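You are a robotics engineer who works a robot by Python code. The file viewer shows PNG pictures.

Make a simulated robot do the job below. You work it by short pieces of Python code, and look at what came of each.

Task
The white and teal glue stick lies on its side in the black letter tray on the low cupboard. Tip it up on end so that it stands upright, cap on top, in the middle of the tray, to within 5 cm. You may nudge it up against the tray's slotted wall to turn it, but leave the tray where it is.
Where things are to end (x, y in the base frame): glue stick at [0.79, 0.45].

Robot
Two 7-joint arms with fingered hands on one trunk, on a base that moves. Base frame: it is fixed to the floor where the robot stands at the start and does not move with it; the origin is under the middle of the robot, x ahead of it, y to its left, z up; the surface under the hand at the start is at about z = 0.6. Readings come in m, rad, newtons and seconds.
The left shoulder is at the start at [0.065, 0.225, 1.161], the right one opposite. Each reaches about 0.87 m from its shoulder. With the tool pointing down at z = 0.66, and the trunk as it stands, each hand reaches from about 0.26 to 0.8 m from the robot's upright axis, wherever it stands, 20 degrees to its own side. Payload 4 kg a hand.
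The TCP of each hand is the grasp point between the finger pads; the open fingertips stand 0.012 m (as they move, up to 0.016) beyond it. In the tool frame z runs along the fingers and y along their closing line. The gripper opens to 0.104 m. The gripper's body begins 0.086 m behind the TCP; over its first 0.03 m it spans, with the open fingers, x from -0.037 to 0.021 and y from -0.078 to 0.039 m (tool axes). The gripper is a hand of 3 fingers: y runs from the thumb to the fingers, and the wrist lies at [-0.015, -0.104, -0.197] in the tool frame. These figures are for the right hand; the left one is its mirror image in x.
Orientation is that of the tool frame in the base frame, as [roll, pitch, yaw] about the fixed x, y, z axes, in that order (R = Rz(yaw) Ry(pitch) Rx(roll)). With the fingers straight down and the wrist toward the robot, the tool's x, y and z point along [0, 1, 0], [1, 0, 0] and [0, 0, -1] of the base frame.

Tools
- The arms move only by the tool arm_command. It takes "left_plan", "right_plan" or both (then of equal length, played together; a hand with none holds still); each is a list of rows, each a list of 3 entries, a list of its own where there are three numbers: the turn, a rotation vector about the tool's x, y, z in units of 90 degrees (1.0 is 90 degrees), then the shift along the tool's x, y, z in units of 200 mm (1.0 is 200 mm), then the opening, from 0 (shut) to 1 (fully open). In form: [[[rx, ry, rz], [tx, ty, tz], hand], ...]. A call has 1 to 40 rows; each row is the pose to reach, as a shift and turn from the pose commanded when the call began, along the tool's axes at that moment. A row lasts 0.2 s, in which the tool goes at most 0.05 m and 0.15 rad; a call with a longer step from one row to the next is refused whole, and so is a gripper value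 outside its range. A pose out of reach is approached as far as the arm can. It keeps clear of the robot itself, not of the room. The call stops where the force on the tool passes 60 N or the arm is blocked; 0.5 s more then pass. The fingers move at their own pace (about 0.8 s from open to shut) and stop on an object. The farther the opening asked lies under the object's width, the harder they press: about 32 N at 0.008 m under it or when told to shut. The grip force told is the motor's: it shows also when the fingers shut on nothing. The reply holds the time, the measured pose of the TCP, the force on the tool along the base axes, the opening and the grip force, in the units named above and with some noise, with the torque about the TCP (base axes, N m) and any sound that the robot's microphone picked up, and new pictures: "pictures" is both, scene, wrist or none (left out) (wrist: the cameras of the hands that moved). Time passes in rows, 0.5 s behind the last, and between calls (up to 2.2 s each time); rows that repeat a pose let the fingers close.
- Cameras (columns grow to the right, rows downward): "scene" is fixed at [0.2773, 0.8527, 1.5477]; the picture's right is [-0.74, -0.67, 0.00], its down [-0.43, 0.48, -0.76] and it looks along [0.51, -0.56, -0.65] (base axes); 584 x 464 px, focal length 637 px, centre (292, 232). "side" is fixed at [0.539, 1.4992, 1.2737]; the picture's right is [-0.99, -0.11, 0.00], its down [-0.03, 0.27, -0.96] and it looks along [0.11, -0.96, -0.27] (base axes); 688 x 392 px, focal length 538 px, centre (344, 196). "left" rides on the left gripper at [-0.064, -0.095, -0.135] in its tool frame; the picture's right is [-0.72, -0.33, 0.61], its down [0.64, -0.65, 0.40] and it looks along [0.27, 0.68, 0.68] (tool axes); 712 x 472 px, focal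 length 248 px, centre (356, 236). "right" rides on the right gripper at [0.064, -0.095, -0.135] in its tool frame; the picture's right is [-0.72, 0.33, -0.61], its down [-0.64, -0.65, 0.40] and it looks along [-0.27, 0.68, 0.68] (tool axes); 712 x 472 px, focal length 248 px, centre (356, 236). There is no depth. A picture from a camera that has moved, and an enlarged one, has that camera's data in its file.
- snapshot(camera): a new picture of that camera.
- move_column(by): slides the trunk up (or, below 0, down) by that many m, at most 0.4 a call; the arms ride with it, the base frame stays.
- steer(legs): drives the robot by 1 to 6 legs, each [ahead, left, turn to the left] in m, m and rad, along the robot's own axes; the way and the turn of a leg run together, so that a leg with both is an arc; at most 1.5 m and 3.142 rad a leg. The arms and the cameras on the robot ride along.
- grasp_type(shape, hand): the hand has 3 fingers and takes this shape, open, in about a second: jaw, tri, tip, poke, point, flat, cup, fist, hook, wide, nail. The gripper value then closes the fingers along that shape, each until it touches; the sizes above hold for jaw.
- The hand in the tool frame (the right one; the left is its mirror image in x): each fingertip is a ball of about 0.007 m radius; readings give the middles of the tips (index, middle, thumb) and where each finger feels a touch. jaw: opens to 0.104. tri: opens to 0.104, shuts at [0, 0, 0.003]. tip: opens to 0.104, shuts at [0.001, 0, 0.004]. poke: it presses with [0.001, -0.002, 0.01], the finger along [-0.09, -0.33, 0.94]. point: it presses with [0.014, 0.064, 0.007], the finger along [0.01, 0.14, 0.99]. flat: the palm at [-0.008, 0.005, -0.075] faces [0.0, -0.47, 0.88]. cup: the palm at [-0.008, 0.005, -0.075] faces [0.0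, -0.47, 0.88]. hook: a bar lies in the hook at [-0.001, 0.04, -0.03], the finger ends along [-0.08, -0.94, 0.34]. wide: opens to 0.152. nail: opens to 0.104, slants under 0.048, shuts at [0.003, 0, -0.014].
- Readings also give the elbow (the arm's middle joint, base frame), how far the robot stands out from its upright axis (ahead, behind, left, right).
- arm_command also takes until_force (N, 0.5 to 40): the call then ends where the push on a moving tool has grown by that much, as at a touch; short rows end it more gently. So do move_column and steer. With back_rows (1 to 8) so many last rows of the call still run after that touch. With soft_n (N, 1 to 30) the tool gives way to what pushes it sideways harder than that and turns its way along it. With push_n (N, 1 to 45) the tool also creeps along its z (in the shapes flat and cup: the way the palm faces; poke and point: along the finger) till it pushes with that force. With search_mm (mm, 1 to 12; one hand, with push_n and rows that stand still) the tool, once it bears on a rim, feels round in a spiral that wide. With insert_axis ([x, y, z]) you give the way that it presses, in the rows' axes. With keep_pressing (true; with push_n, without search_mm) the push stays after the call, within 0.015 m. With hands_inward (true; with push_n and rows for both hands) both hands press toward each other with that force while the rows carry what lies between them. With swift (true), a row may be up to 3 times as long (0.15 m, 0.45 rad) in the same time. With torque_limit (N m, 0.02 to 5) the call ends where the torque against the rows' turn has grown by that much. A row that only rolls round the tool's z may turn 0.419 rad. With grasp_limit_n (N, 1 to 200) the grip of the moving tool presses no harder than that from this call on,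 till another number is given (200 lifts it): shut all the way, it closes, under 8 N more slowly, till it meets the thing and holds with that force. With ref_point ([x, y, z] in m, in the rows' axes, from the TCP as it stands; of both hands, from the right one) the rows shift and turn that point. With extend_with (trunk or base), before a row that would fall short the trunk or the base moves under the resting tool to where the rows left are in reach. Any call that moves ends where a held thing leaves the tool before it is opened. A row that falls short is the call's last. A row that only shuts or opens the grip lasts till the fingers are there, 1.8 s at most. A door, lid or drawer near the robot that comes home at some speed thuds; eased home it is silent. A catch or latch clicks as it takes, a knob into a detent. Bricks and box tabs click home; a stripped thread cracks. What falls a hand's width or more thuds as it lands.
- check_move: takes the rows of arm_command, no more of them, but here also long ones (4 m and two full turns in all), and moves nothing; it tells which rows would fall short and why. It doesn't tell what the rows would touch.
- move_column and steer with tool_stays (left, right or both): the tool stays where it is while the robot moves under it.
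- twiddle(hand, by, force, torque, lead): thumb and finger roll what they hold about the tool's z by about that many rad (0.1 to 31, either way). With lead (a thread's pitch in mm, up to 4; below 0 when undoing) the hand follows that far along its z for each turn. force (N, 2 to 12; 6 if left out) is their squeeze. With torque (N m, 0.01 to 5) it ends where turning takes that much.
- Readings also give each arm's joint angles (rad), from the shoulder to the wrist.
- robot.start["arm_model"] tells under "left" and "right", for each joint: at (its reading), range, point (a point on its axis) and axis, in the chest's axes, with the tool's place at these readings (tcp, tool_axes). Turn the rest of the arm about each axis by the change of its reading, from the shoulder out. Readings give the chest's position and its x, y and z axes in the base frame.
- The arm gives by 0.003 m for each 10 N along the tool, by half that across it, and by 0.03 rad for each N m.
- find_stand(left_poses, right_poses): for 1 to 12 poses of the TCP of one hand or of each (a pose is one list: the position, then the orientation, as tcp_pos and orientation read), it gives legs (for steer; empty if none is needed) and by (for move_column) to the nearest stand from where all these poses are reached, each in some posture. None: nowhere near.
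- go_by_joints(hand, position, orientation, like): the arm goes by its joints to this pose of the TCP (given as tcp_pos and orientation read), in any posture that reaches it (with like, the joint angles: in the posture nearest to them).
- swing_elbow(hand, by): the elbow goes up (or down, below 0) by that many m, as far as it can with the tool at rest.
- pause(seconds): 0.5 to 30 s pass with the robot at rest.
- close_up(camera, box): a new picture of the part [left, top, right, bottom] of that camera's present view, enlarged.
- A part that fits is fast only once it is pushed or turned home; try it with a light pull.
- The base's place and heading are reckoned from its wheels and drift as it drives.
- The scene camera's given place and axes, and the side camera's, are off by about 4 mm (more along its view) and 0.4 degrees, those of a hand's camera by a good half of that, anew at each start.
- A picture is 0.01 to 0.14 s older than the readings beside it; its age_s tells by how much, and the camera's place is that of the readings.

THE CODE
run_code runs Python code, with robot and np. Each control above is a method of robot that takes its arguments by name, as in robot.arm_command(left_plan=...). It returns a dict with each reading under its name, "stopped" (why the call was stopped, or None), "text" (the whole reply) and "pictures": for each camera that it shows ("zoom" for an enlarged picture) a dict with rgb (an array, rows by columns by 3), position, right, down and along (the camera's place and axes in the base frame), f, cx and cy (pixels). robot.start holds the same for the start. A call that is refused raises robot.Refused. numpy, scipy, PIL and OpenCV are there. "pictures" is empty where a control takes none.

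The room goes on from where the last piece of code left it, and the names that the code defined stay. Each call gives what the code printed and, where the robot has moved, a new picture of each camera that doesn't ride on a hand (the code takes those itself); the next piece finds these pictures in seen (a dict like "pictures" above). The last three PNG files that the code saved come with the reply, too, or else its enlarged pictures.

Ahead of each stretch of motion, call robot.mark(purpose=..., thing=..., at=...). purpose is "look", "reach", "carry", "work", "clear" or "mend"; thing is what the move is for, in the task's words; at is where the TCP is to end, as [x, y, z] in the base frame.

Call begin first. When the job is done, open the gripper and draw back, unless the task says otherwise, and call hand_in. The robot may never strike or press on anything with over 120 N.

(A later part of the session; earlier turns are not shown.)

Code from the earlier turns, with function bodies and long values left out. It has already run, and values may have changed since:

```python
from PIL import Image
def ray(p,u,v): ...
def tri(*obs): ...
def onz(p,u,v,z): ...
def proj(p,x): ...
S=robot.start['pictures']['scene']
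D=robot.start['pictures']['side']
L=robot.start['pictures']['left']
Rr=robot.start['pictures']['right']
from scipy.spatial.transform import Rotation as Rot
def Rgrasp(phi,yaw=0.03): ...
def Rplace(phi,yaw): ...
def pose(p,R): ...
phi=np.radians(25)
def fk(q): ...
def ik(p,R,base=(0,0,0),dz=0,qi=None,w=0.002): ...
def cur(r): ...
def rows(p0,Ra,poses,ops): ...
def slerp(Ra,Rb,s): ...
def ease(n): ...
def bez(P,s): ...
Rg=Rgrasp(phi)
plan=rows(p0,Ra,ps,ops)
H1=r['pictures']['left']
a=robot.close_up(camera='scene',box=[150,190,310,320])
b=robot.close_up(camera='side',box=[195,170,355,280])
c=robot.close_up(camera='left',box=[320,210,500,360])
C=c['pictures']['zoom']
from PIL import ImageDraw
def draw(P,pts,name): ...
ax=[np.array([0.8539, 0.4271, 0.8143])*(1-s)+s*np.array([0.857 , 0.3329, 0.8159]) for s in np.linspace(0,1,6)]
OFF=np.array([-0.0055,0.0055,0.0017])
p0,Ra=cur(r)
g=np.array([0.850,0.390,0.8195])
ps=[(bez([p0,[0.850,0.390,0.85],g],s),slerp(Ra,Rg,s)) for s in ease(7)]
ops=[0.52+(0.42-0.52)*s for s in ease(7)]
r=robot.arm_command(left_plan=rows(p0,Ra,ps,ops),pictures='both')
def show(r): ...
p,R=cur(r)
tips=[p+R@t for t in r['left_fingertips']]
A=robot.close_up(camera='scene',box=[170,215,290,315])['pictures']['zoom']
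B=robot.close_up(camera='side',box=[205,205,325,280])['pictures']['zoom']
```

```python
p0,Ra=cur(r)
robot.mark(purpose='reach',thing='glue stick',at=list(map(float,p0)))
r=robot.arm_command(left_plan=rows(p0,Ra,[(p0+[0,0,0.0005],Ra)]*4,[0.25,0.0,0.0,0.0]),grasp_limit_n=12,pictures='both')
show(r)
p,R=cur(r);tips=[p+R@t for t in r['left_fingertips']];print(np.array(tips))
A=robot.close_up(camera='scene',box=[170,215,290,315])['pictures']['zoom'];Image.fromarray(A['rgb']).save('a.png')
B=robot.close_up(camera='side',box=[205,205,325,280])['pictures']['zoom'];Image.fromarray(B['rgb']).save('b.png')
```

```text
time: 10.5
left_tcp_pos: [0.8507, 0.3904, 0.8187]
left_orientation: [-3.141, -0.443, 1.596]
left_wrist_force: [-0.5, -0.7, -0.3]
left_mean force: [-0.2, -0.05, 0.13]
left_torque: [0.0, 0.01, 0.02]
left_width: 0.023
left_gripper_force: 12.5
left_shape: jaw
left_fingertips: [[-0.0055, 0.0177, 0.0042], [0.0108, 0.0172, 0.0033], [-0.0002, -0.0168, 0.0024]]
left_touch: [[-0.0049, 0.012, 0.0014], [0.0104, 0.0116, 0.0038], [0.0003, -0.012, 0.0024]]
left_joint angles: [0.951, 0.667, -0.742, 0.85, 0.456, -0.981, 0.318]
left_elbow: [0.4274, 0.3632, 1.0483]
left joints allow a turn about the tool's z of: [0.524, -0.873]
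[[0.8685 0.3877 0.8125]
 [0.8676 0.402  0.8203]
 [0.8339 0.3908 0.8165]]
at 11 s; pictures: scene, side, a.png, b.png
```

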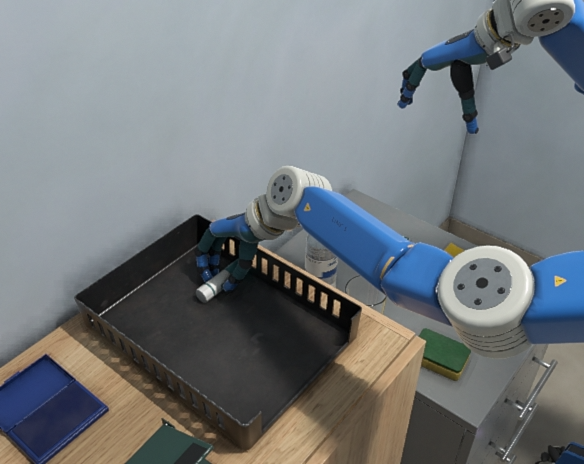

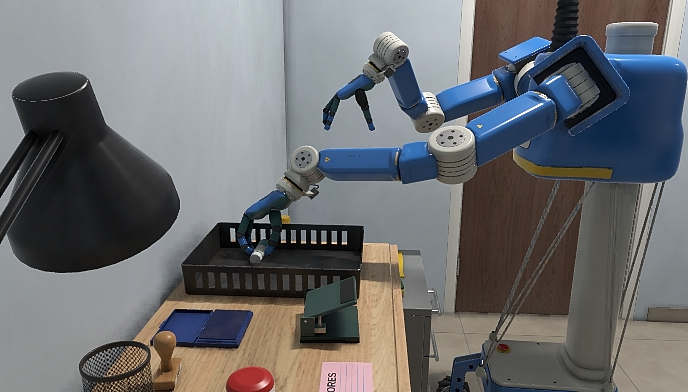

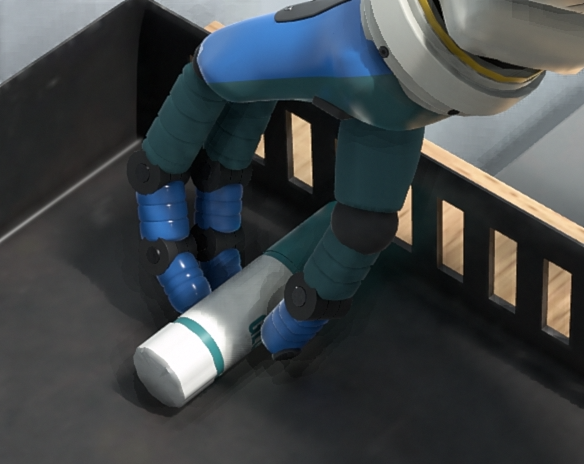

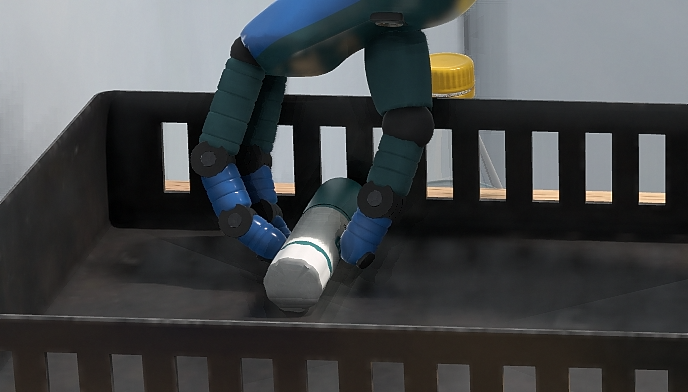

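```python
p0,Ra=cur(r)
be=tri((A,158,376),(B,290,285))[0]+OFF
print('base end',be)
ax0=np.array([0.02,-1,0.0]);ax0/=np.linalg.norm(ax0)
ax_t=Ra.T@ax0; be_t=Ra.T@(be-p0); print(ax_t,be_t)
Rp=Rplace(phi,np.radians(60))
def upright(R,a_t):
    a=R@a_t;k=np.cross(a,[0,0,1]);return Rot.from_rotvec(k/np.linalg.norm(k)*np.arcsin(np.linalg.norm(k))).as_matrix()@R
Rp=upright(Rp,ax_t)
tgt=np.array([0.79,0.449,0.803])
end=tgt+[0,0,0.025]-Rp@be_t
N=24
ss=ease(N)
def sr(s): 
    t=np.clip((s-0.08)/0.87,0,1); return 0.5*t+0.5*t*t*(3-2*t)
ps=[(bez([p0,p0+[0,0.008,0.085],[0.805,0.44,0.915],end],s),slerp(Ra,Rp,sr(s))) for s in ss]
prev=(p0,Ra)
for p,R in ps:
    print(p,'base',p+R@be_t,'cap',p+R@(be_t+0.095*ax_t),'flange',p+R@[0.015,-0.072,-0.153],round(np.linalg.norm(Rot.from_matrix(prev[1].T@R).as_rotvec()),3));prev=(p,R)
plan=rows(p0,Ra,ps,[0]*N)
print(robot.check_move(left_plan=plan+rows(p0,Ra,[(end-[0,0,0.03],Rp)],[0]))['text'])
```

```text
base end [0.8519 0.432  0.8157]
[-0.9035 -0.0055 -0.4286] [0.0362 0.0023 0.0205]
[0.8507 0.3905 0.82  ] base [0.8519 0.4321 0.817 ] cap [0.8538 0.3371 0.817 ] flange [0.7801 0.3367 0.9647] 0.0
[0.8506 0.3909 0.8236] base [0.8519 0.4325 0.8206] cap [0.8538 0.3375 0.8206] flange [0.7801 0.3371 0.9683] 0.0
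[0.8505 0.3916 0.8293] base [0.8517 0.4332 0.8262] cap [0.8536 0.3382 0.8262] flange [0.7799 0.3378 0.9739] 0.0
[0.85   0.3927 0.8364] base [0.8512 0.4343 0.8334] cap [0.8531 0.3393 0.8334] flange [0.7794 0.3389 0.9811] 0.0
[0.8491 0.3943 0.8445] base [0.8497 0.4358 0.8404] cap [0.8531 0.3409 0.8431] flange [0.7769 0.3434 0.9895] 0.037
[0.8476 0.3964 0.8532] base [0.8473 0.4376 0.847 ] cap [0.8531 0.3431 0.8545] flange [0.7727 0.3504 0.9984] 0.062
[0.8455 0.399  0.8619] base [0.844  0.4398 0.8531] cap [0.8529 0.3462 0.8669] flange [0.7666 0.3596 1.007 ] 0.083
[0.8428 0.4022 0.8702] base [0.8398 0.442  0.8581] cap [0.8522 0.3504 0.8798] flange [0.7586 0.3707 1.0143] 0.104
[0.8393 0.406  0.8778] base [0.835  0.4442 0.8616] cap [0.8508 0.3559 0.8928] flange [0.7485 0.3834 1.0194] 0.125
[0.8352 0.4102 0.8842] base [0.8298 0.4461 0.8637] cap [0.8486 0.3628 0.9054] flange [0.7364 0.3969 1.0217] 0.142
[0.8305 0.4146 0.8894] base [0.8244 0.4474 0.8643] cap [0.8453 0.3712 0.917 ] flange [0.7229 0.4104 1.0206] 0.154
[0.8255 0.4193 0.893 ] base [0.8192 0.4482 0.8637] cap [0.8409 0.3807 0.9269] flange [0.7085 0.423  1.016 ] 0.161
[0.8203 0.4239 0.8952] base [0.8143 0.4485 0.862 ] cap [0.8355 0.3911 0.9347] flange [0.694  0.4337 1.0083] 0.162
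[0.815  0.4285 0.8958] base [0.81   0.4484 0.8596] cap [0.8293 0.4017 0.94  ] flange [0.6802 0.4423 0.9981] 0.157
[0.8099 0.4327 0.8951] base [0.8062 0.4481 0.8565] cap [0.8226 0.412  0.9429] flange [0.6677 0.4485 0.9864] 0.146
[0.805  0.4365 0.8932] base [0.803  0.4478 0.8531] cap [0.8159 0.4214 0.9434] flange [0.6568 0.4526 0.9742] 0.131
[0.8007 0.4397 0.8902] base [0.8002 0.4475 0.8493] cap [0.8095 0.4296 0.9421] flange [0.6477 0.4551 0.9623] 0.112
[0.7968 0.4425 0.8866] base [0.7978 0.4474 0.8452] cap [0.8038 0.4363 0.9394] flange [0.6404 0.4564 0.9512] 0.091
[0.7935 0.4446 0.8827] base [0.7958 0.4473 0.8411] cap [0.799  0.4416 0.9359] flange [0.6348 0.457  0.9415] 0.07
[0.7909 0.4463 0.8787] base [0.7941 0.4474 0.8371] cap [0.7952 0.4454 0.9321] flange [0.6306 0.4573 0.9334] 0.051
[0.7889 0.4474 0.8751] base [0.7925 0.4477 0.8335] cap [0.7925 0.4477 0.9285] flange [0.6278 0.4576 0.9275] 0.027
[0.7875 0.4482 0.8722] base [0.7911 0.4484 0.8306] cap [0.7911 0.4484 0.9256] flange [0.6264 0.4584 0.9246] 0.0
[0.7866 0.4486 0.8702] base [0.7903 0.4489 0.8287] cap [0.7903 0.4489 0.9237] flange [0.6255 0.4588 0.9227] 0.0
[0.7864 0.4487 0.8696] base [0.79  0.449 0.828] cap [0.79  0.449 0.923] flange [0.6252 0.4589 0.922 ] 0.0
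every row is in reach
left fingertips at the last pose, as now bent (base frame): [[0.799, 0.46, 0.843], [0.792, 0.464, 0.828], [0.778, 0.433, 0.839]]
at 11 s; pictures: scene, side
```

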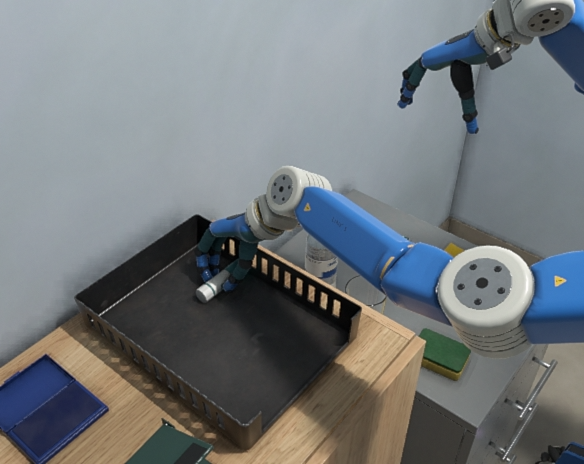

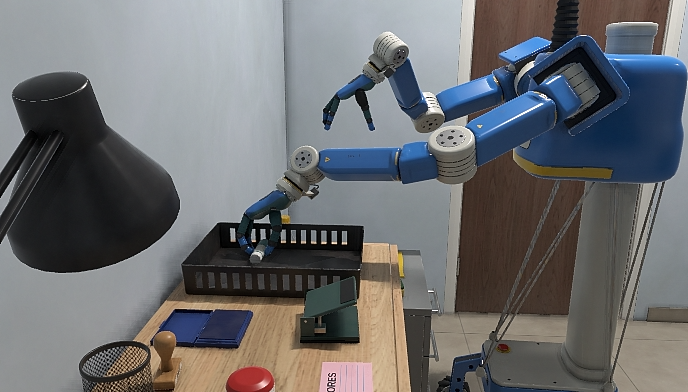

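```python
N=29
ps=[(bez([p0,p0+[0,0.008,0.085],[0.805,0.44,0.915],end],s),slerp(Ra,Rp,sr(s))) for s in ease(N)]
plan=rows(p0,Ra,ps,[0]*N)
robot.mark(purpose='carry',thing='glue stick',at=list(map(float,end-[0,0,0.025])))
r=robot.arm_command(left_plan=plan,pictures='both')
show(r)
p,R=cur(r);tips=[p+R@t for t in r['left_fingertips']];print(np.array(tips))
def boxat(P,x,w,h):
    u,v=proj(P,x);return [int(u-w/2),int(v-h/2),int(u+w/2),int(v+h/2)]
mid=p+R@(be_t+0.047*ax_t)
A=robot.close_up(camera='scene',box=boxat(S,mid-OFF,126,100))['pictures']['zoom'];Image.fromarray(A['rgb']).save('a.png')
B=robot.close_up(camera='side',box=boxat(D,mid-OFF,120,68))['pictures']['zoom'];Image.fromarray(B['rgb']).save('b.png')
H=r['pictures']['left'];Image.fromarray(H['rgb']).save('h.png')
for P in (A,B,H): print(proj(P,p+R@be_t-(OFF if P is not H else 0)),proj(P,p+R@(be_t+0.095*ax_t)-(OFF if P is not H else 0)))
```

```text
time: 16.6
left_tcp_pos: [0.787, 0.449, 0.8724]
left_orientation: [-3.121, 1.135, 2.638]
left_wrist_force: [-0.5, 0.2, 0.2]
left_torque: [0.0, 0.02, 0.01]
left_width: 0.0081
left_gripper_force: 0.0
left_shape: jaw
left_fingertips: [[-0.0064, 0.0111, 0.0034], [0.0114, 0.0105, 0.0036], [-0.0003, -0.0111, 0.0027]]
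left_joint angles: [0.236, 0.614, 0.093, 1.445, 0.421, -0.525, 1.48]
left_elbow: [0.2524, 0.4072, 0.9147]
left joints allow a turn about the tool's z of: [1.571, -2.269]
stopped in row 29 (left hand): the held thing left the tool; the commanded pose is now the measured one
[[0.7976 0.4558 0.8767]
 [0.7908 0.4588 0.8605]
 [0.7837 0.4381 0.8716]]
[308.     335.0841] [284.1749 125.6727]
[351.4247 313.7317] [343.8488  73.2874]
[346.7921 314.2328] [405.0128 222.9717]
at 17 s; pictures: scene, side, a.png, b.png, h.png
```

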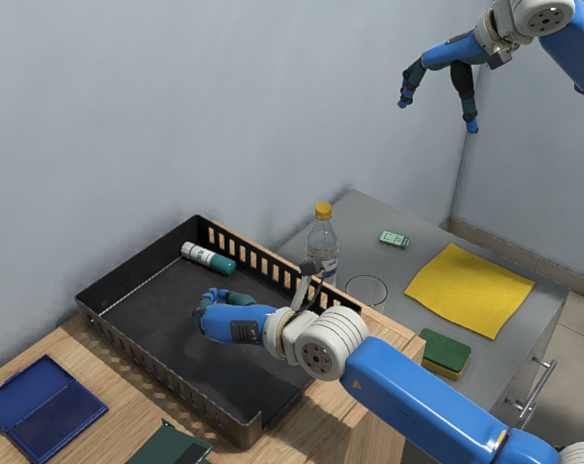

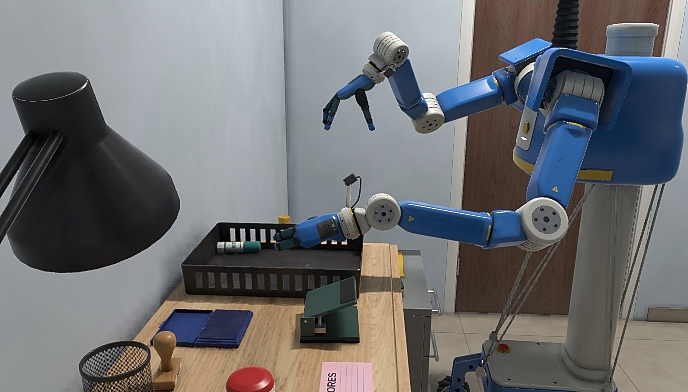

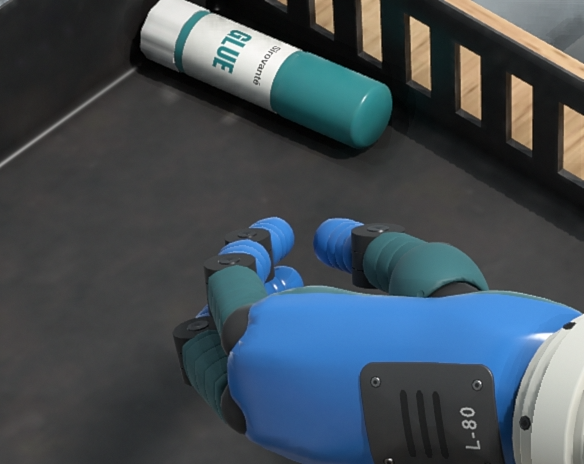

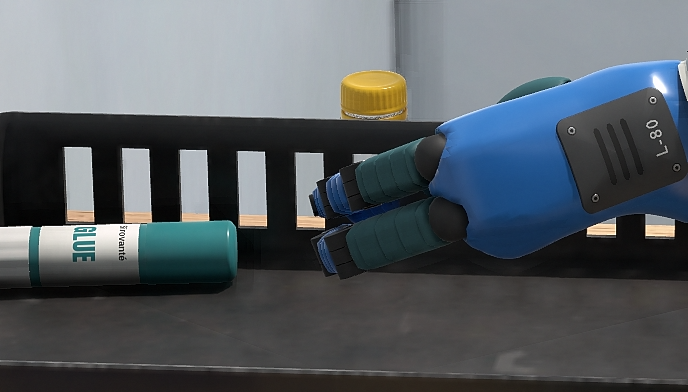

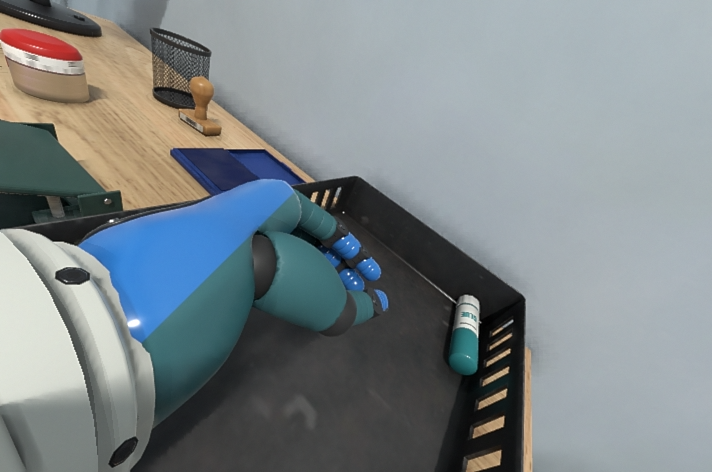

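```python
A=robot.close_up(camera='scene',box=[160,205,270,292])['pictures']['zoom'];Image.fromarray(A['rgb']).save('a.png')
B=robot.close_up(camera='side',box=[200,215,314,280])['pictures']['zoom'];Image.fromarray(B['rgb']).save('b.png')
C=robot.close_up(camera='left',box=[400,270,580,390])['pictures']['zoom'];Image.fromarray(C['rgb']).save('c.png')
for P in (A,B,C): print(P['f'],P['cx'],P['cy'])
for x in ([0.9666, 0.3311, 0.8636],[0.9631, 0.3394, 0.8045]): print(proj(A,x),proj(B,x))
```

```text
3384.1 700.8 144.4
3247.6 868.7 -114.6
973.8 -171.1 -133.7
[197.7672  50.4577] [120.7499  46.9673]
[203.1142 205.4404] [131.7828 195.8792]
at 17 s; pictures: a.png, b.png, c.png
```

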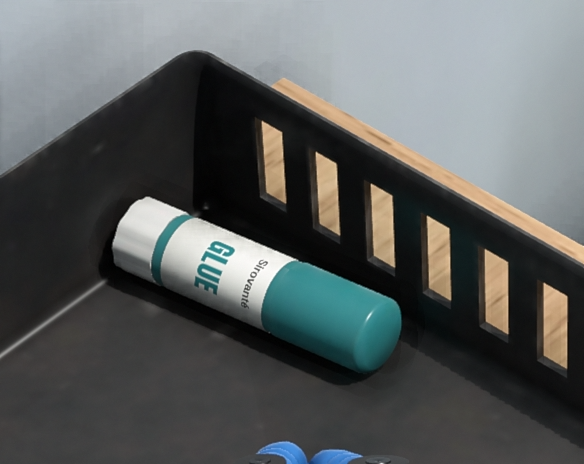

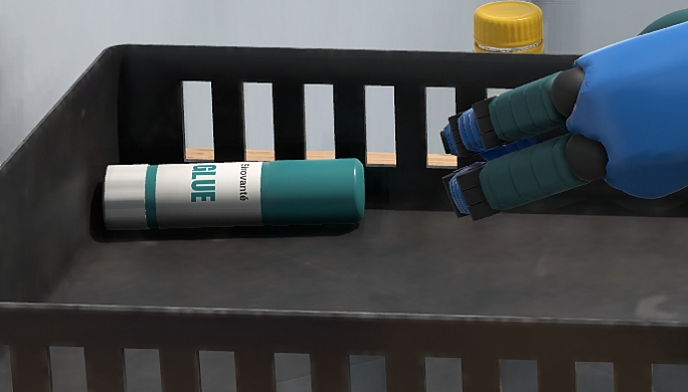

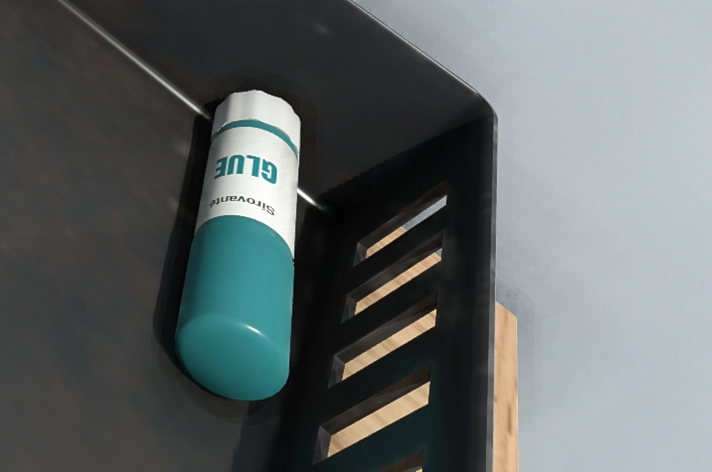

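```python
e_b=tri((A,133,235),(B,104,196));e_c=tri((A,379,335),(B,366,191));e_s=tri((A,284,297),(B,261,193))
print(e_b,e_c,e_s)
print('robot terms',e_b[0]+OFF,e_c[0]+OFF)
print('hand cam',onz(C,258,128,0.8155),onz(C,230,365,0.8155))
# wall
print('wall floor corner',onz(C,326,210,0.8035),'wall top',onz(C,494,120,0.8645),onz(C,490,460,0.8645))
print('slot bottoms',[tri((A,u,v),(B,a,b))[0]+OFF for u,v,a,b in [(260,118,183,82),(313,150,244,84),(369,181,304,85),(424,213,365,86)]])
print('back wall floor line',onz(C,210,118,0.8035),onz(C,65,0,0.8035))
```

```text
(array([0.9613, 0.3711, 0.8156]), [0.0018, 0.0018]) (array([0.8651, 0.3515, 0.8159]), [0.0005, 0.0005]) (array([0.9036, 0.3578, 0.8145]), [0.0014, 0.0014])
robot terms [0.9558 0.3766 0.8173] [0.8596 0.357  0.8176]
hand cam [0.9532 0.3718 0.8155] [0.8594 0.3532 0.8155]
wall floor corner [0.9613 0.34   0.8035] wall top [0.955  0.3322 0.8645] [0.8308 0.3259 0.8645]
slot bottoms [array([0.9368, 0.3342, 0.8502]), array([0.9124, 0.3337, 0.8502]), array([0.8886, 0.3319, 0.85  ]), array([0.8643, 0.3314, 0.8505])]
back wall floor line [0.9588 0.3831 0.8035] [0.9569 0.4429 0.8035]
at 17 s; pictures: none, as the robot has not moved
```

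```python
robot.mark(purpose='mend',thing='glue stick',at=[0.935,0.346,0.82])
r=robot.grasp_type(shape='poke',hand='left')
show(r)
A=robot.close_up(camera='scene',box=[160,235,310,355])['pictures']['zoom'];Image.fromarray(A['rgb']).save('a.png')
H=robot.snapshot(camera='left')['pictures']['left'];Image.fromarray(H['rgb']).save('h.png')
E=robot.close_up(camera='right',box=[0,0,300,200])['pictures']['zoom'];Image.fromarray(E['rgb']).save('e.png')
```

```text
time: 18.6
left_tcp_pos: [0.7871, 0.449, 0.8727]
left_orientation: [-3.125, 1.135, 2.634]
left_wrist_force: [-1.0, 0.7, -0.5]
left_torque: [0.01, 0.05, 0.04]
left_width: 0.0
left_gripper_force: 0.1
left_shape: poke
left_fingertips: [[-0.0017, 0.0071, 0.0048], [0.0087, -0.0037, -0.041], [-0.0117, 0.0016, -0.0392]]
left_joint angles: [0.236, 0.614, 0.093, 1.445, 0.419, -0.525, 1.48]
left_elbow: [0.2524, 0.4072, 0.9147]
at 19 s; pictures: scene, side, a.png, h.png, e.png
```

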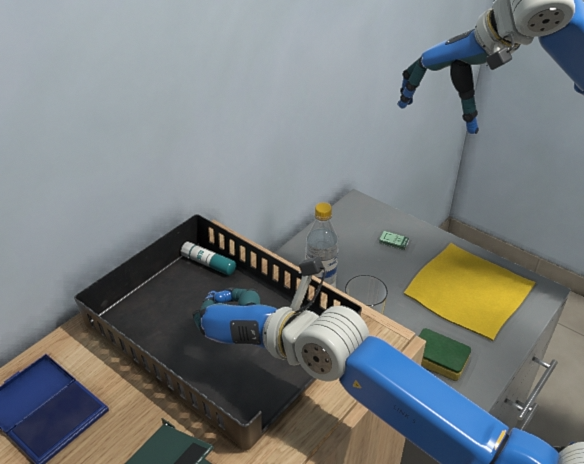

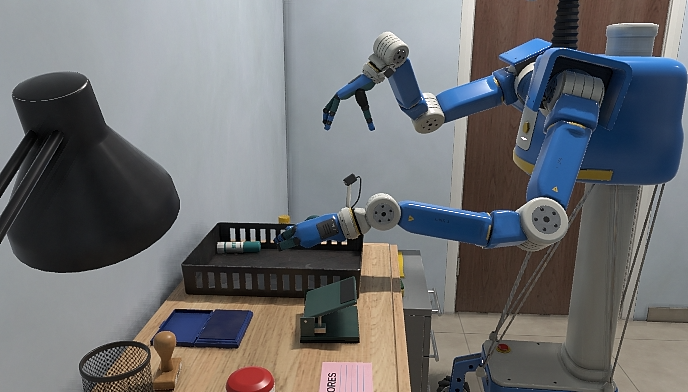

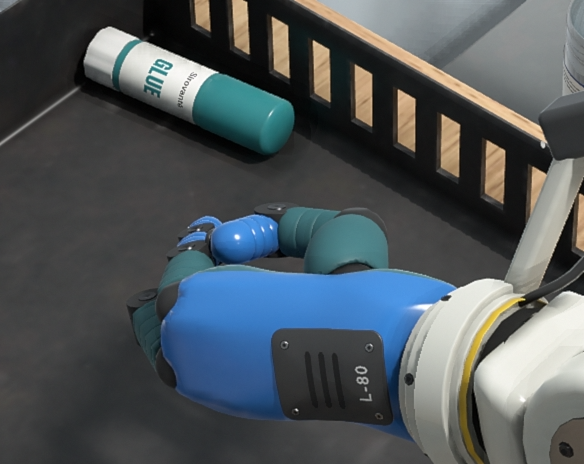

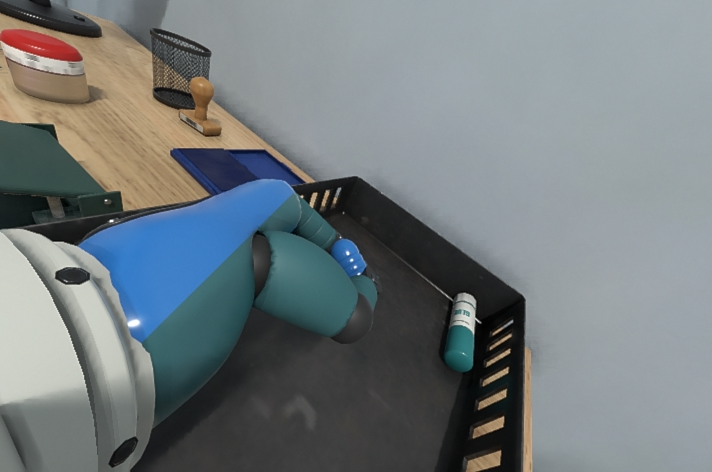

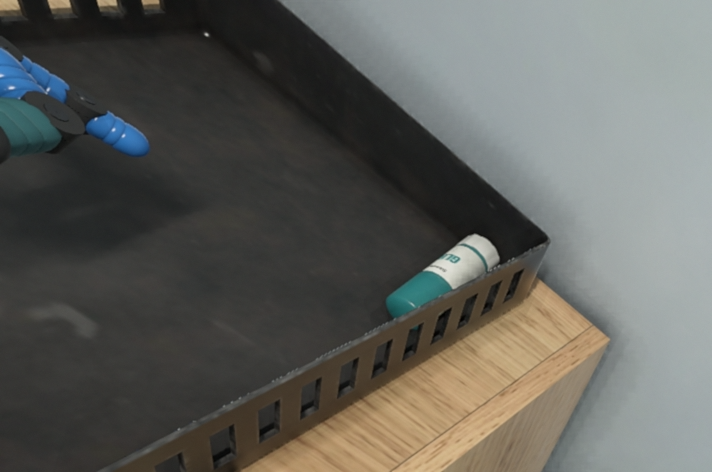

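```python
def shots(tag):
    A=robot.close_up(camera='scene',box=[160,205,270,292])['pictures']['zoom']
    B=robot.close_up(camera='side',box=[200,215,314,280])['pictures']['zoom']
    C=robot.close_up(camera='left',box=[400,270,580,390])['pictures']['zoom']
    return A,B,C
def teal(P):
    import cv2
    h=cv2.cvtColor(np.ascontiguousarray(P['rgb']),cv2.COLOR_RGB2HSV)
    m=((h[...,0]>80)&(h[...,0]<98)&(h[...,1]>130)&(h[...,2]>60)).astype(np.uint8)
    n,l,st,ce=cv2.connectedComponentsWithStats(m);i=1+np.argmax(st[1:,4]);return ce[i],st[i,4]
A1,B1,C1=shots(1)
print('before',teal(C),teal(C1),onz(C,*teal(C)[0],0.8165),onz(C1,*teal(C1)[0],0.8165))
r=robot.pause(seconds=2)
print(r['time'])
A2,B2,C2=shots(2)
print('after',teal(C2),onz(C2,*teal(C2)[0],0.8165))
Image.fromarray(C1['rgb']).save('c1.png');Image.fromarray(C2['rgb']).save('c2.png');Image.fromarray(A2['rgb']).save('a.png')
```

```text
before (array([239.0225, 309.8084]), np.int32(16017)) (array([238.242 , 310.0984]), np.int32(16073)) [0.876  0.3564 0.8165] [0.876  0.3564 0.8165]
20.6
after (array([238.2524, 309.8707]), np.int32(16202)) [0.8758 0.3566 0.8165]
at 21 s; pictures: scene, side, c1.png, c2.png, a.png
```

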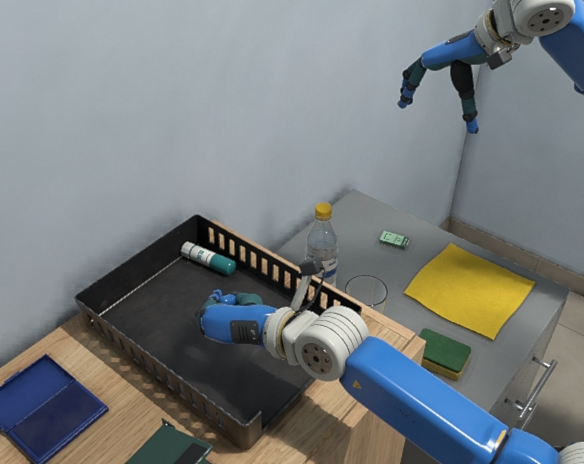

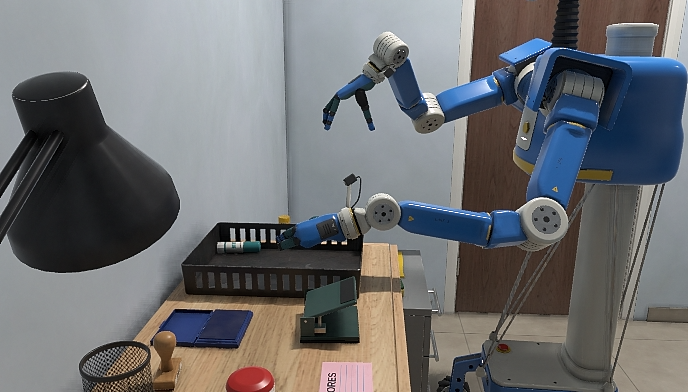

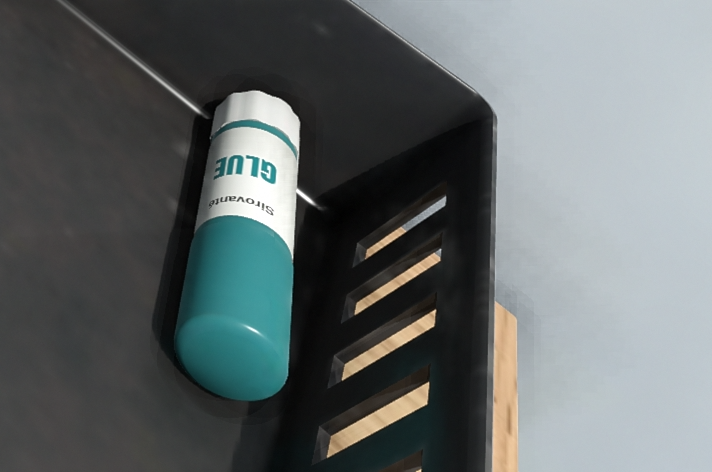

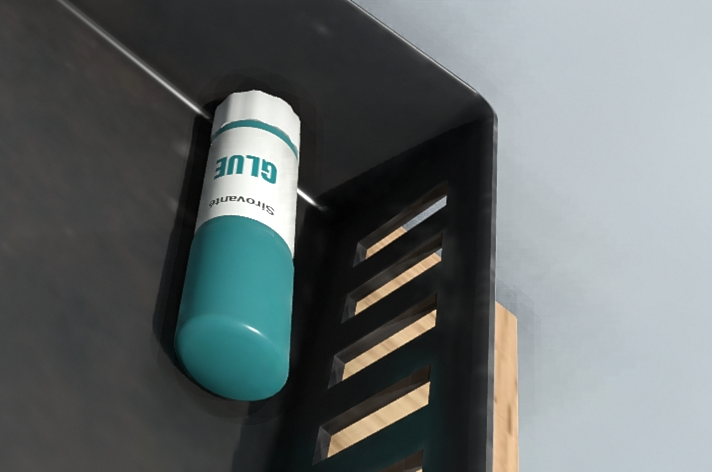

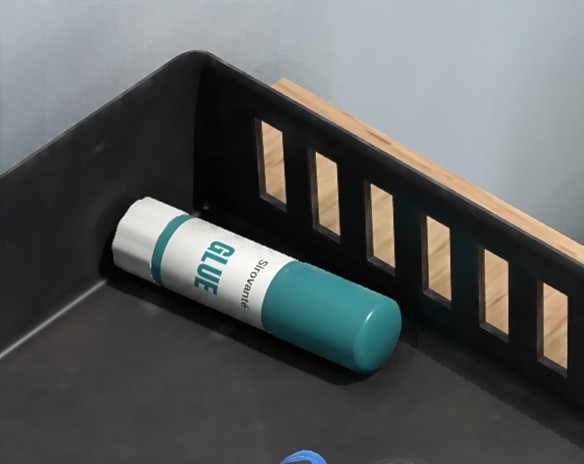

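```python
show(r)
H2=robot.snapshot(camera='left')['pictures']['left']
def teal_in(P,box):
    Q=dict(P);Q['rgb']=P['rgb'][box[1]:box[3],box[0]:box[2]];return teal(Q)[0]+box[:2]
print(teal_in(H,[420,270,520,400]),teal_in(H2,[420,270,520,400]),proj(H2,[0.876,0.3564,0.8165]))
Image.fromarray(H2['rgb']).save('h.png')
E=robot.close_up(camera='side',box=[260,190,380,260])['pictures']['zoom'];Image.fromarray(E['rgb']).save('e.png')
A=robot.close_up(camera='scene',box=[160,235,310,355])['pictures']['zoom'];Image.fromarray(A['rgb']).save('a.png')
```

```text
time: 20.6
left_tcp_pos: [0.7871, 0.4491, 0.8726]
left_orientation: [-3.125, 1.135, 2.634]
left_wrist_force: [-0.7, -0.1, -0.1]
left_mean force: [0.26, 0.12, -0.15]
left_torque: [0.01, 0.03, 0.02]
left_width: 0.0
left_gripper_force: 0.1
left_shape: poke
left_fingertips: [[-0.0023, 0.0008, 0.0028], [0.0094, -0.0043, -0.0466], [-0.0066, -0.0037, -0.041]]
left_joint angles: [0.236, 0.616, 0.093, 1.445, 0.419, -0.525, 1.48]
left_elbow: [0.2524, 0.4072, 0.9147]
[460.142  348.1145] [460.0877 348.333 ] [460.3068 348.8493]
at 21 s; pictures: h.png, e.png, a.png
```

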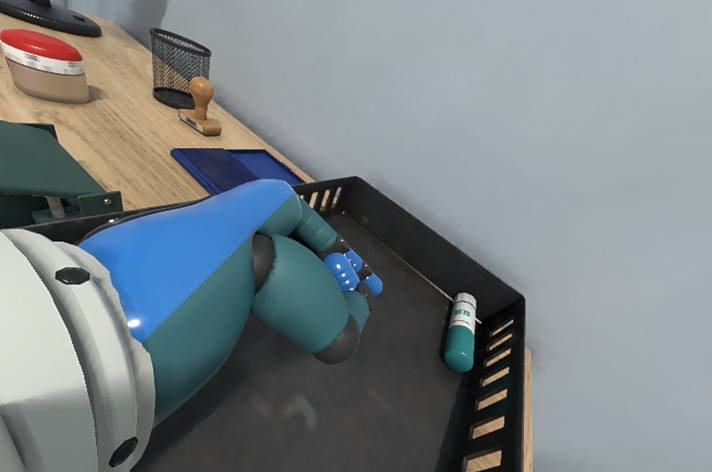

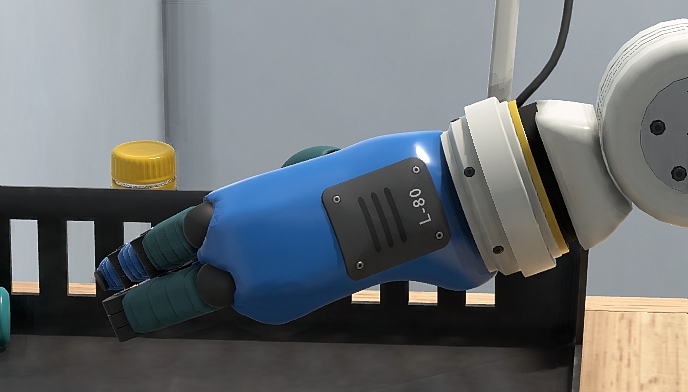

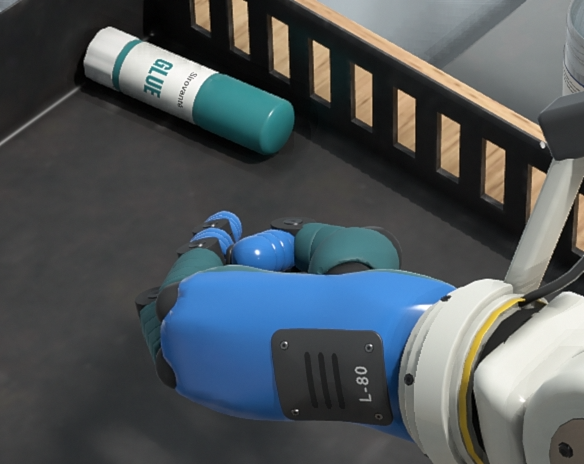

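```python
Rdef=np.array([[0,1,0],[1,0,0],[0,0,-1.]]).T
def rv(*a): return Rot.from_rotvec(np.radians(a)).as_matrix()
def Rpoke(pitch=22,lean=8,yaw=-8): return rv(0,0,yaw)@rv(-lean,0,0)@rv(0,-pitch,0)@Rdef
Rk=Rpoke();print(Rk)
tip_t=np.array([-0.0023,0.0008,0.0028])
keys=dict(cam=[-0.064,-0.095,-0.135],wrist=[0.015,-0.104,-0.197],flange=[0.015,-0.072,-0.153],thumb=[-0.0066,-0.0037,-0.041],mid=[0.0094,-0.0043,-0.0466])
low=np.array([0.928,0.3455,0.817])-Rk@tip_t
for k,v in keys.items(): print(k,low+Rk@v)
q,e,pts=ik(low,Rk,(0.0794,0,0),0,np.array(r['left_joint angles']));print(q,e,pts[3])
p0,Ra=cur(r)
pre=np.array([0.927,0.349,0.856])-Rk@tip_t
N=20
ps=[(bez([p0,[0.82,0.43,0.93],[0.925,0.362,0.93],pre],s),slerp(Ra,Rk,0.5*min(1,s*1.1)+0.5*min(1,(i+1)/N*1.1))) for i,s in enumerate(ease(N))]
prev=(p0,Ra)
for p,R in ps:
    print(p,'cam',p+R@keys['cam'],'flange',p+R@keys['flange'],round(np.linalg.norm(Rot.from_matrix(prev[1].T@R).as_rotvec()),3));prev=(p,R)
plan=rows(p0,Ra,ps,[0]*N)
print(robot.check_move(left_plan=plan+rows(p0,Ra,[(low,Rk),([0.92,0.39,0.82],Rk),([0.885,0.425,0.82],Rk)],[0]*3))['text'])
```

```text
[[ 0.1378  0.9254  0.353 ]
 [ 0.9806 -0.0774 -0.1799]
 [-0.1392  0.371  -0.9182]]
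cam [0.7822 0.3172 0.9166]
wrist [0.7629 0.4065 0.9592]
flange [0.808  0.3961 0.9306]
thumb [0.9078 0.3495 0.8561]
mid [0.9075 0.3663 0.8588]
[ 1.0645  0.4236  0.4076  0.1917  0.9236 -0.5253 -0.9738] 0.011974513421151104 [0.4592 0.3104 1.0666]
[0.7878 0.4487 0.8738] cam [0.6578 0.4143 0.9889] flange [0.6269 0.4615 0.9264] 0.043
[0.79   0.4474 0.8773] cam [0.6595 0.4125 0.9917] flange [0.6299 0.4633 0.9314] 0.053
[0.7939 0.4451 0.8824] cam [0.6627 0.4097 0.996 ] flange [0.6348 0.4645 0.9384] 0.062
[0.7995 0.4417 0.8886] cam [0.6676 0.4059 1.0012] flange [0.6417 0.4648 0.9469] 0.07
[0.8071 0.437  0.8952] cam [0.6744 0.4007 1.0067] flange [0.651  0.464  0.9562] 0.077
[0.8167 0.431  0.9016] cam [0.6831 0.3944 1.0119] flange [0.6626 0.4619 0.9658] 0.082
[0.8281 0.4237 0.9071] cam [0.6935 0.387  1.0161] flange [0.6764 0.4584 0.9749] 0.087
[0.8409 0.4154 0.9112] cam [0.7053 0.3786 1.0189] flange [0.6919 0.4536 0.983 ] 0.09
[0.8546 0.4064 0.9136] cam [0.7179 0.3697 1.0199] flange [0.7085 0.4477 0.9896] 0.092
[0.8685 0.3971 0.9138] cam [0.7307 0.3606 1.0188] flange [0.7256 0.4411 0.9943] 0.093
[0.8818 0.388  0.9119] cam [0.7429 0.3519 1.0156] flange [0.7423 0.4341 0.9971] 0.093
[0.8939 0.3794 0.9079] cam [0.7539 0.3439 1.0104] flange [0.7579 0.4271 0.9977] 0.092
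[0.9042 0.3718 0.902 ] cam [0.7632 0.337  1.0033] flange [0.7718 0.4205 0.9965] 0.09
[0.9124 0.3654 0.8947] cam [0.7705 0.3314 0.995 ] flange [0.7835 0.4146 0.9937] 0.087
[0.9183 0.3604 0.8865] cam [0.7756 0.3272 0.9858] flange [0.7928 0.4096 0.9897] 0.082
[0.9222 0.3568 0.8781] cam [0.7787 0.3245 0.9766] flange [0.7999 0.4055 0.9852] 0.077
[0.9244 0.3543 0.8703] cam [0.7804 0.3226 0.9683] flange [0.804  0.4026 0.9798] 0.047
[0.9253 0.3528 0.8638] cam [0.781  0.3216 0.9615] flange [0.8064 0.4007 0.9752] 0.037
[0.9256 0.3521 0.8595] cam [0.7812 0.3209 0.9571] flange [0.807  0.3999 0.9712] 0.007
[0.9256 0.3518 0.858 ] cam [0.7812 0.3207 0.9556] flange [0.807  0.3996 0.9696] 0.0
left hand would fall short: row 21, 22 (row 21: the arm is stretched; short by 0.036 m and 0.0 rad; another posture of the arm reaches the last pose; with extend_with the robot looks for a place from which the rows are in reach)
left fingertips at the last pose, as now bent (base frame): [[0.886, 0.422, 0.818], [0.865, 0.442, 0.86], [0.866, 0.426, 0.857]]
at 21 s; pictures: scene, side
```

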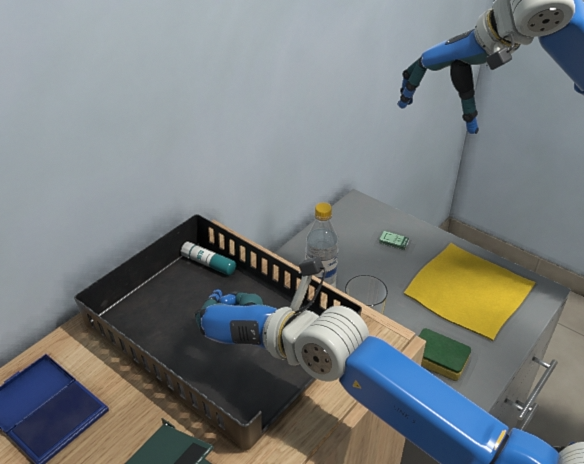

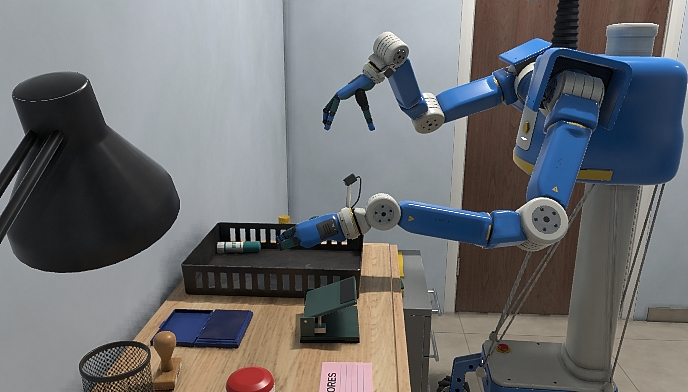

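```python
R2=robot.snapshot(camera='right')['pictures']['right'];Image.fromarray(R2['rgb']).save('r.png')
E=robot.close_up(camera='side',box=[400,280,688,392])['pictures']['zoom'];Image.fromarray(E['rgb']).save('e.png')
F=robot.close_up(camera='scene',box=[440,330,584,464])['pictures']['zoom'];Image.fromarray(F['rgb']).save('f.png')
for u,v in [(636,340),(650,334),(690,380),(700,365),(672,375)]: print(onz(L,u,v,0.07),onz(L,u,v,0.0))
for u,v in [(20,452),(45,465)]: print('R',onz(Rr,u,v,0.07))
for u,v in [(125,437),(130,455),(215,465)]: print('Rh',onz(Rr,u,v,0.5),onz(Rr,u,v,0.3))
```

```text
[0.3028 0.2211 0.07  ] [0.3045 0.2084 0.    ]
[0.3003 0.1828 0.07  ] [0.3019 0.1677 0.    ]
[0.1814 0.2092 0.07  ] [0.1759 0.1958 0.    ]
[0.1991 0.164  0.07  ] [0.1945 0.1478 0.    ]
[0.204  0.2295 0.07  ] [0.1998 0.2173 0.    ]
R [0.3087 0.2315 0.07  ]
R [0.3035 0.1682 0.07  ]
Rh [0.4406 0.0918 0.5   ] [0.4215 0.0764 0.3   ]
Rh [0.4236 0.0658 0.5   ] [0.3996 0.0429 0.3   ]
Rh [ 0.4545 -0.0796  0.5   ] [ 0.4395 -0.1445  0.3   ]
at 21 s; pictures: r.png, e.png, f.png
```

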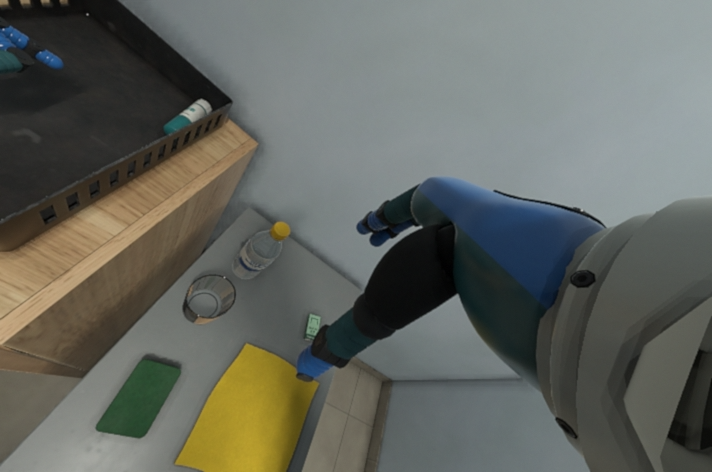

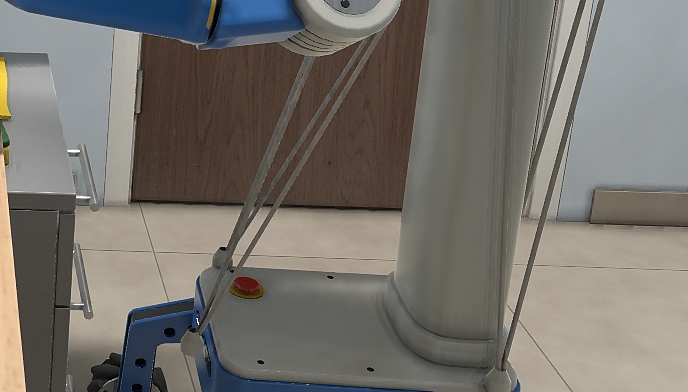

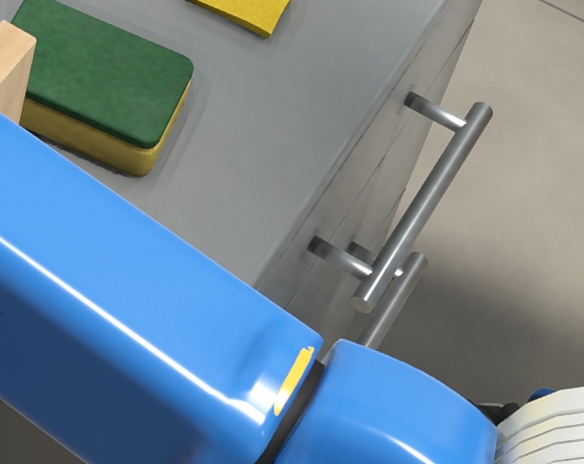

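```python
robot.mark(purpose='mend',thing='glue stick',at=[0.928,0.346,0.82])
r=robot.steer(legs=[[-0.005,0.22,-0.28]])
print(r['text'])
p,R=cur(r);tip=p+R@r['left_fingertips'][0];print(tip)
A=robot.close_up(camera='scene',box=[110,205,270,332])['pictures']['zoom'];draw(A,[tip-OFF],'a.png')
B=robot.close_up(camera='side',box=[190,205,330,285])['pictures']['zoom'];draw(B,[tip-OFF],'b.png')
C=robot.snapshot(camera='left')['pictures']['left'];draw(C,[tip,[0.955,0.374,0.8165],[0.859,0.355,0.8165],[0.955,0.3322,0.8645],[0.8308,0.3259,0.8645]],'c.png')
print(proj(A,tip-OFF),proj(B,tip-OFF))
```

```text
time: 22.8
left_tcp_pos: [0.9103, 0.4516, 0.8716]
left_orientation: [-3.119, 1.138, 2.355]
left_wrist_force: [0.2, 0.0, -0.4]
left_torque: [0.0, -0.01, -0.02]
left_width: 0.0
left_gripper_force: 0.2
left_shape: poke
left_fingertips: [[-0.0023, 0.0008, 0.0028], [0.0094, -0.0043, -0.0466], [-0.0066, -0.0037, -0.041]]
left_joint angles: [0.236, 0.616, 0.093, 1.445, 0.421, -0.525, 1.48]
left_elbow: [0.3857, 0.5581, 0.9139]
right_tcp_pos: [0.705, 0.129, 1.0577]
right_orientation: [-3.14, 0.005, 1.285]
right_wrist_force: [0.8, -0.5, -0.4]
right_torque: [0.01, -0.02, -0.01]
right_width: 0.1032
right_gripper_force: 0.0
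right_shape: jaw
right_fingertips: [[0.0055, 0.0582, 0.0029], [-0.0112, 0.0582, 0.0036], [0.0002, -0.0595, 0.0023]]
right_joint angles: [1.21, 0.108, -0.548, 1.539, 0.353, -1.941, 0.911]
right_elbow: [0.4288, -0.0568, 1.0693]
trunk travel left (down, up): [-0.574, 0.366]
robot x, y, heading: [0.1054, 0.2194, -0.288]
stands out: [0.723, 0.325, 0.53, 0.302]
chest position: [0.1086, 0.2204, 1.1586]
chest axes: [[0.9598, -0.2807, -0.0027], [0.2807, 0.9598, -0.0029], [0.0034, 0.002, 1.0]]
[0.9133 0.4496 0.8725]
[192.2551 190.8743] [166.6871 157.7657]
at 23 s; pictures: scene, side, a.png, b.png, c.png
```

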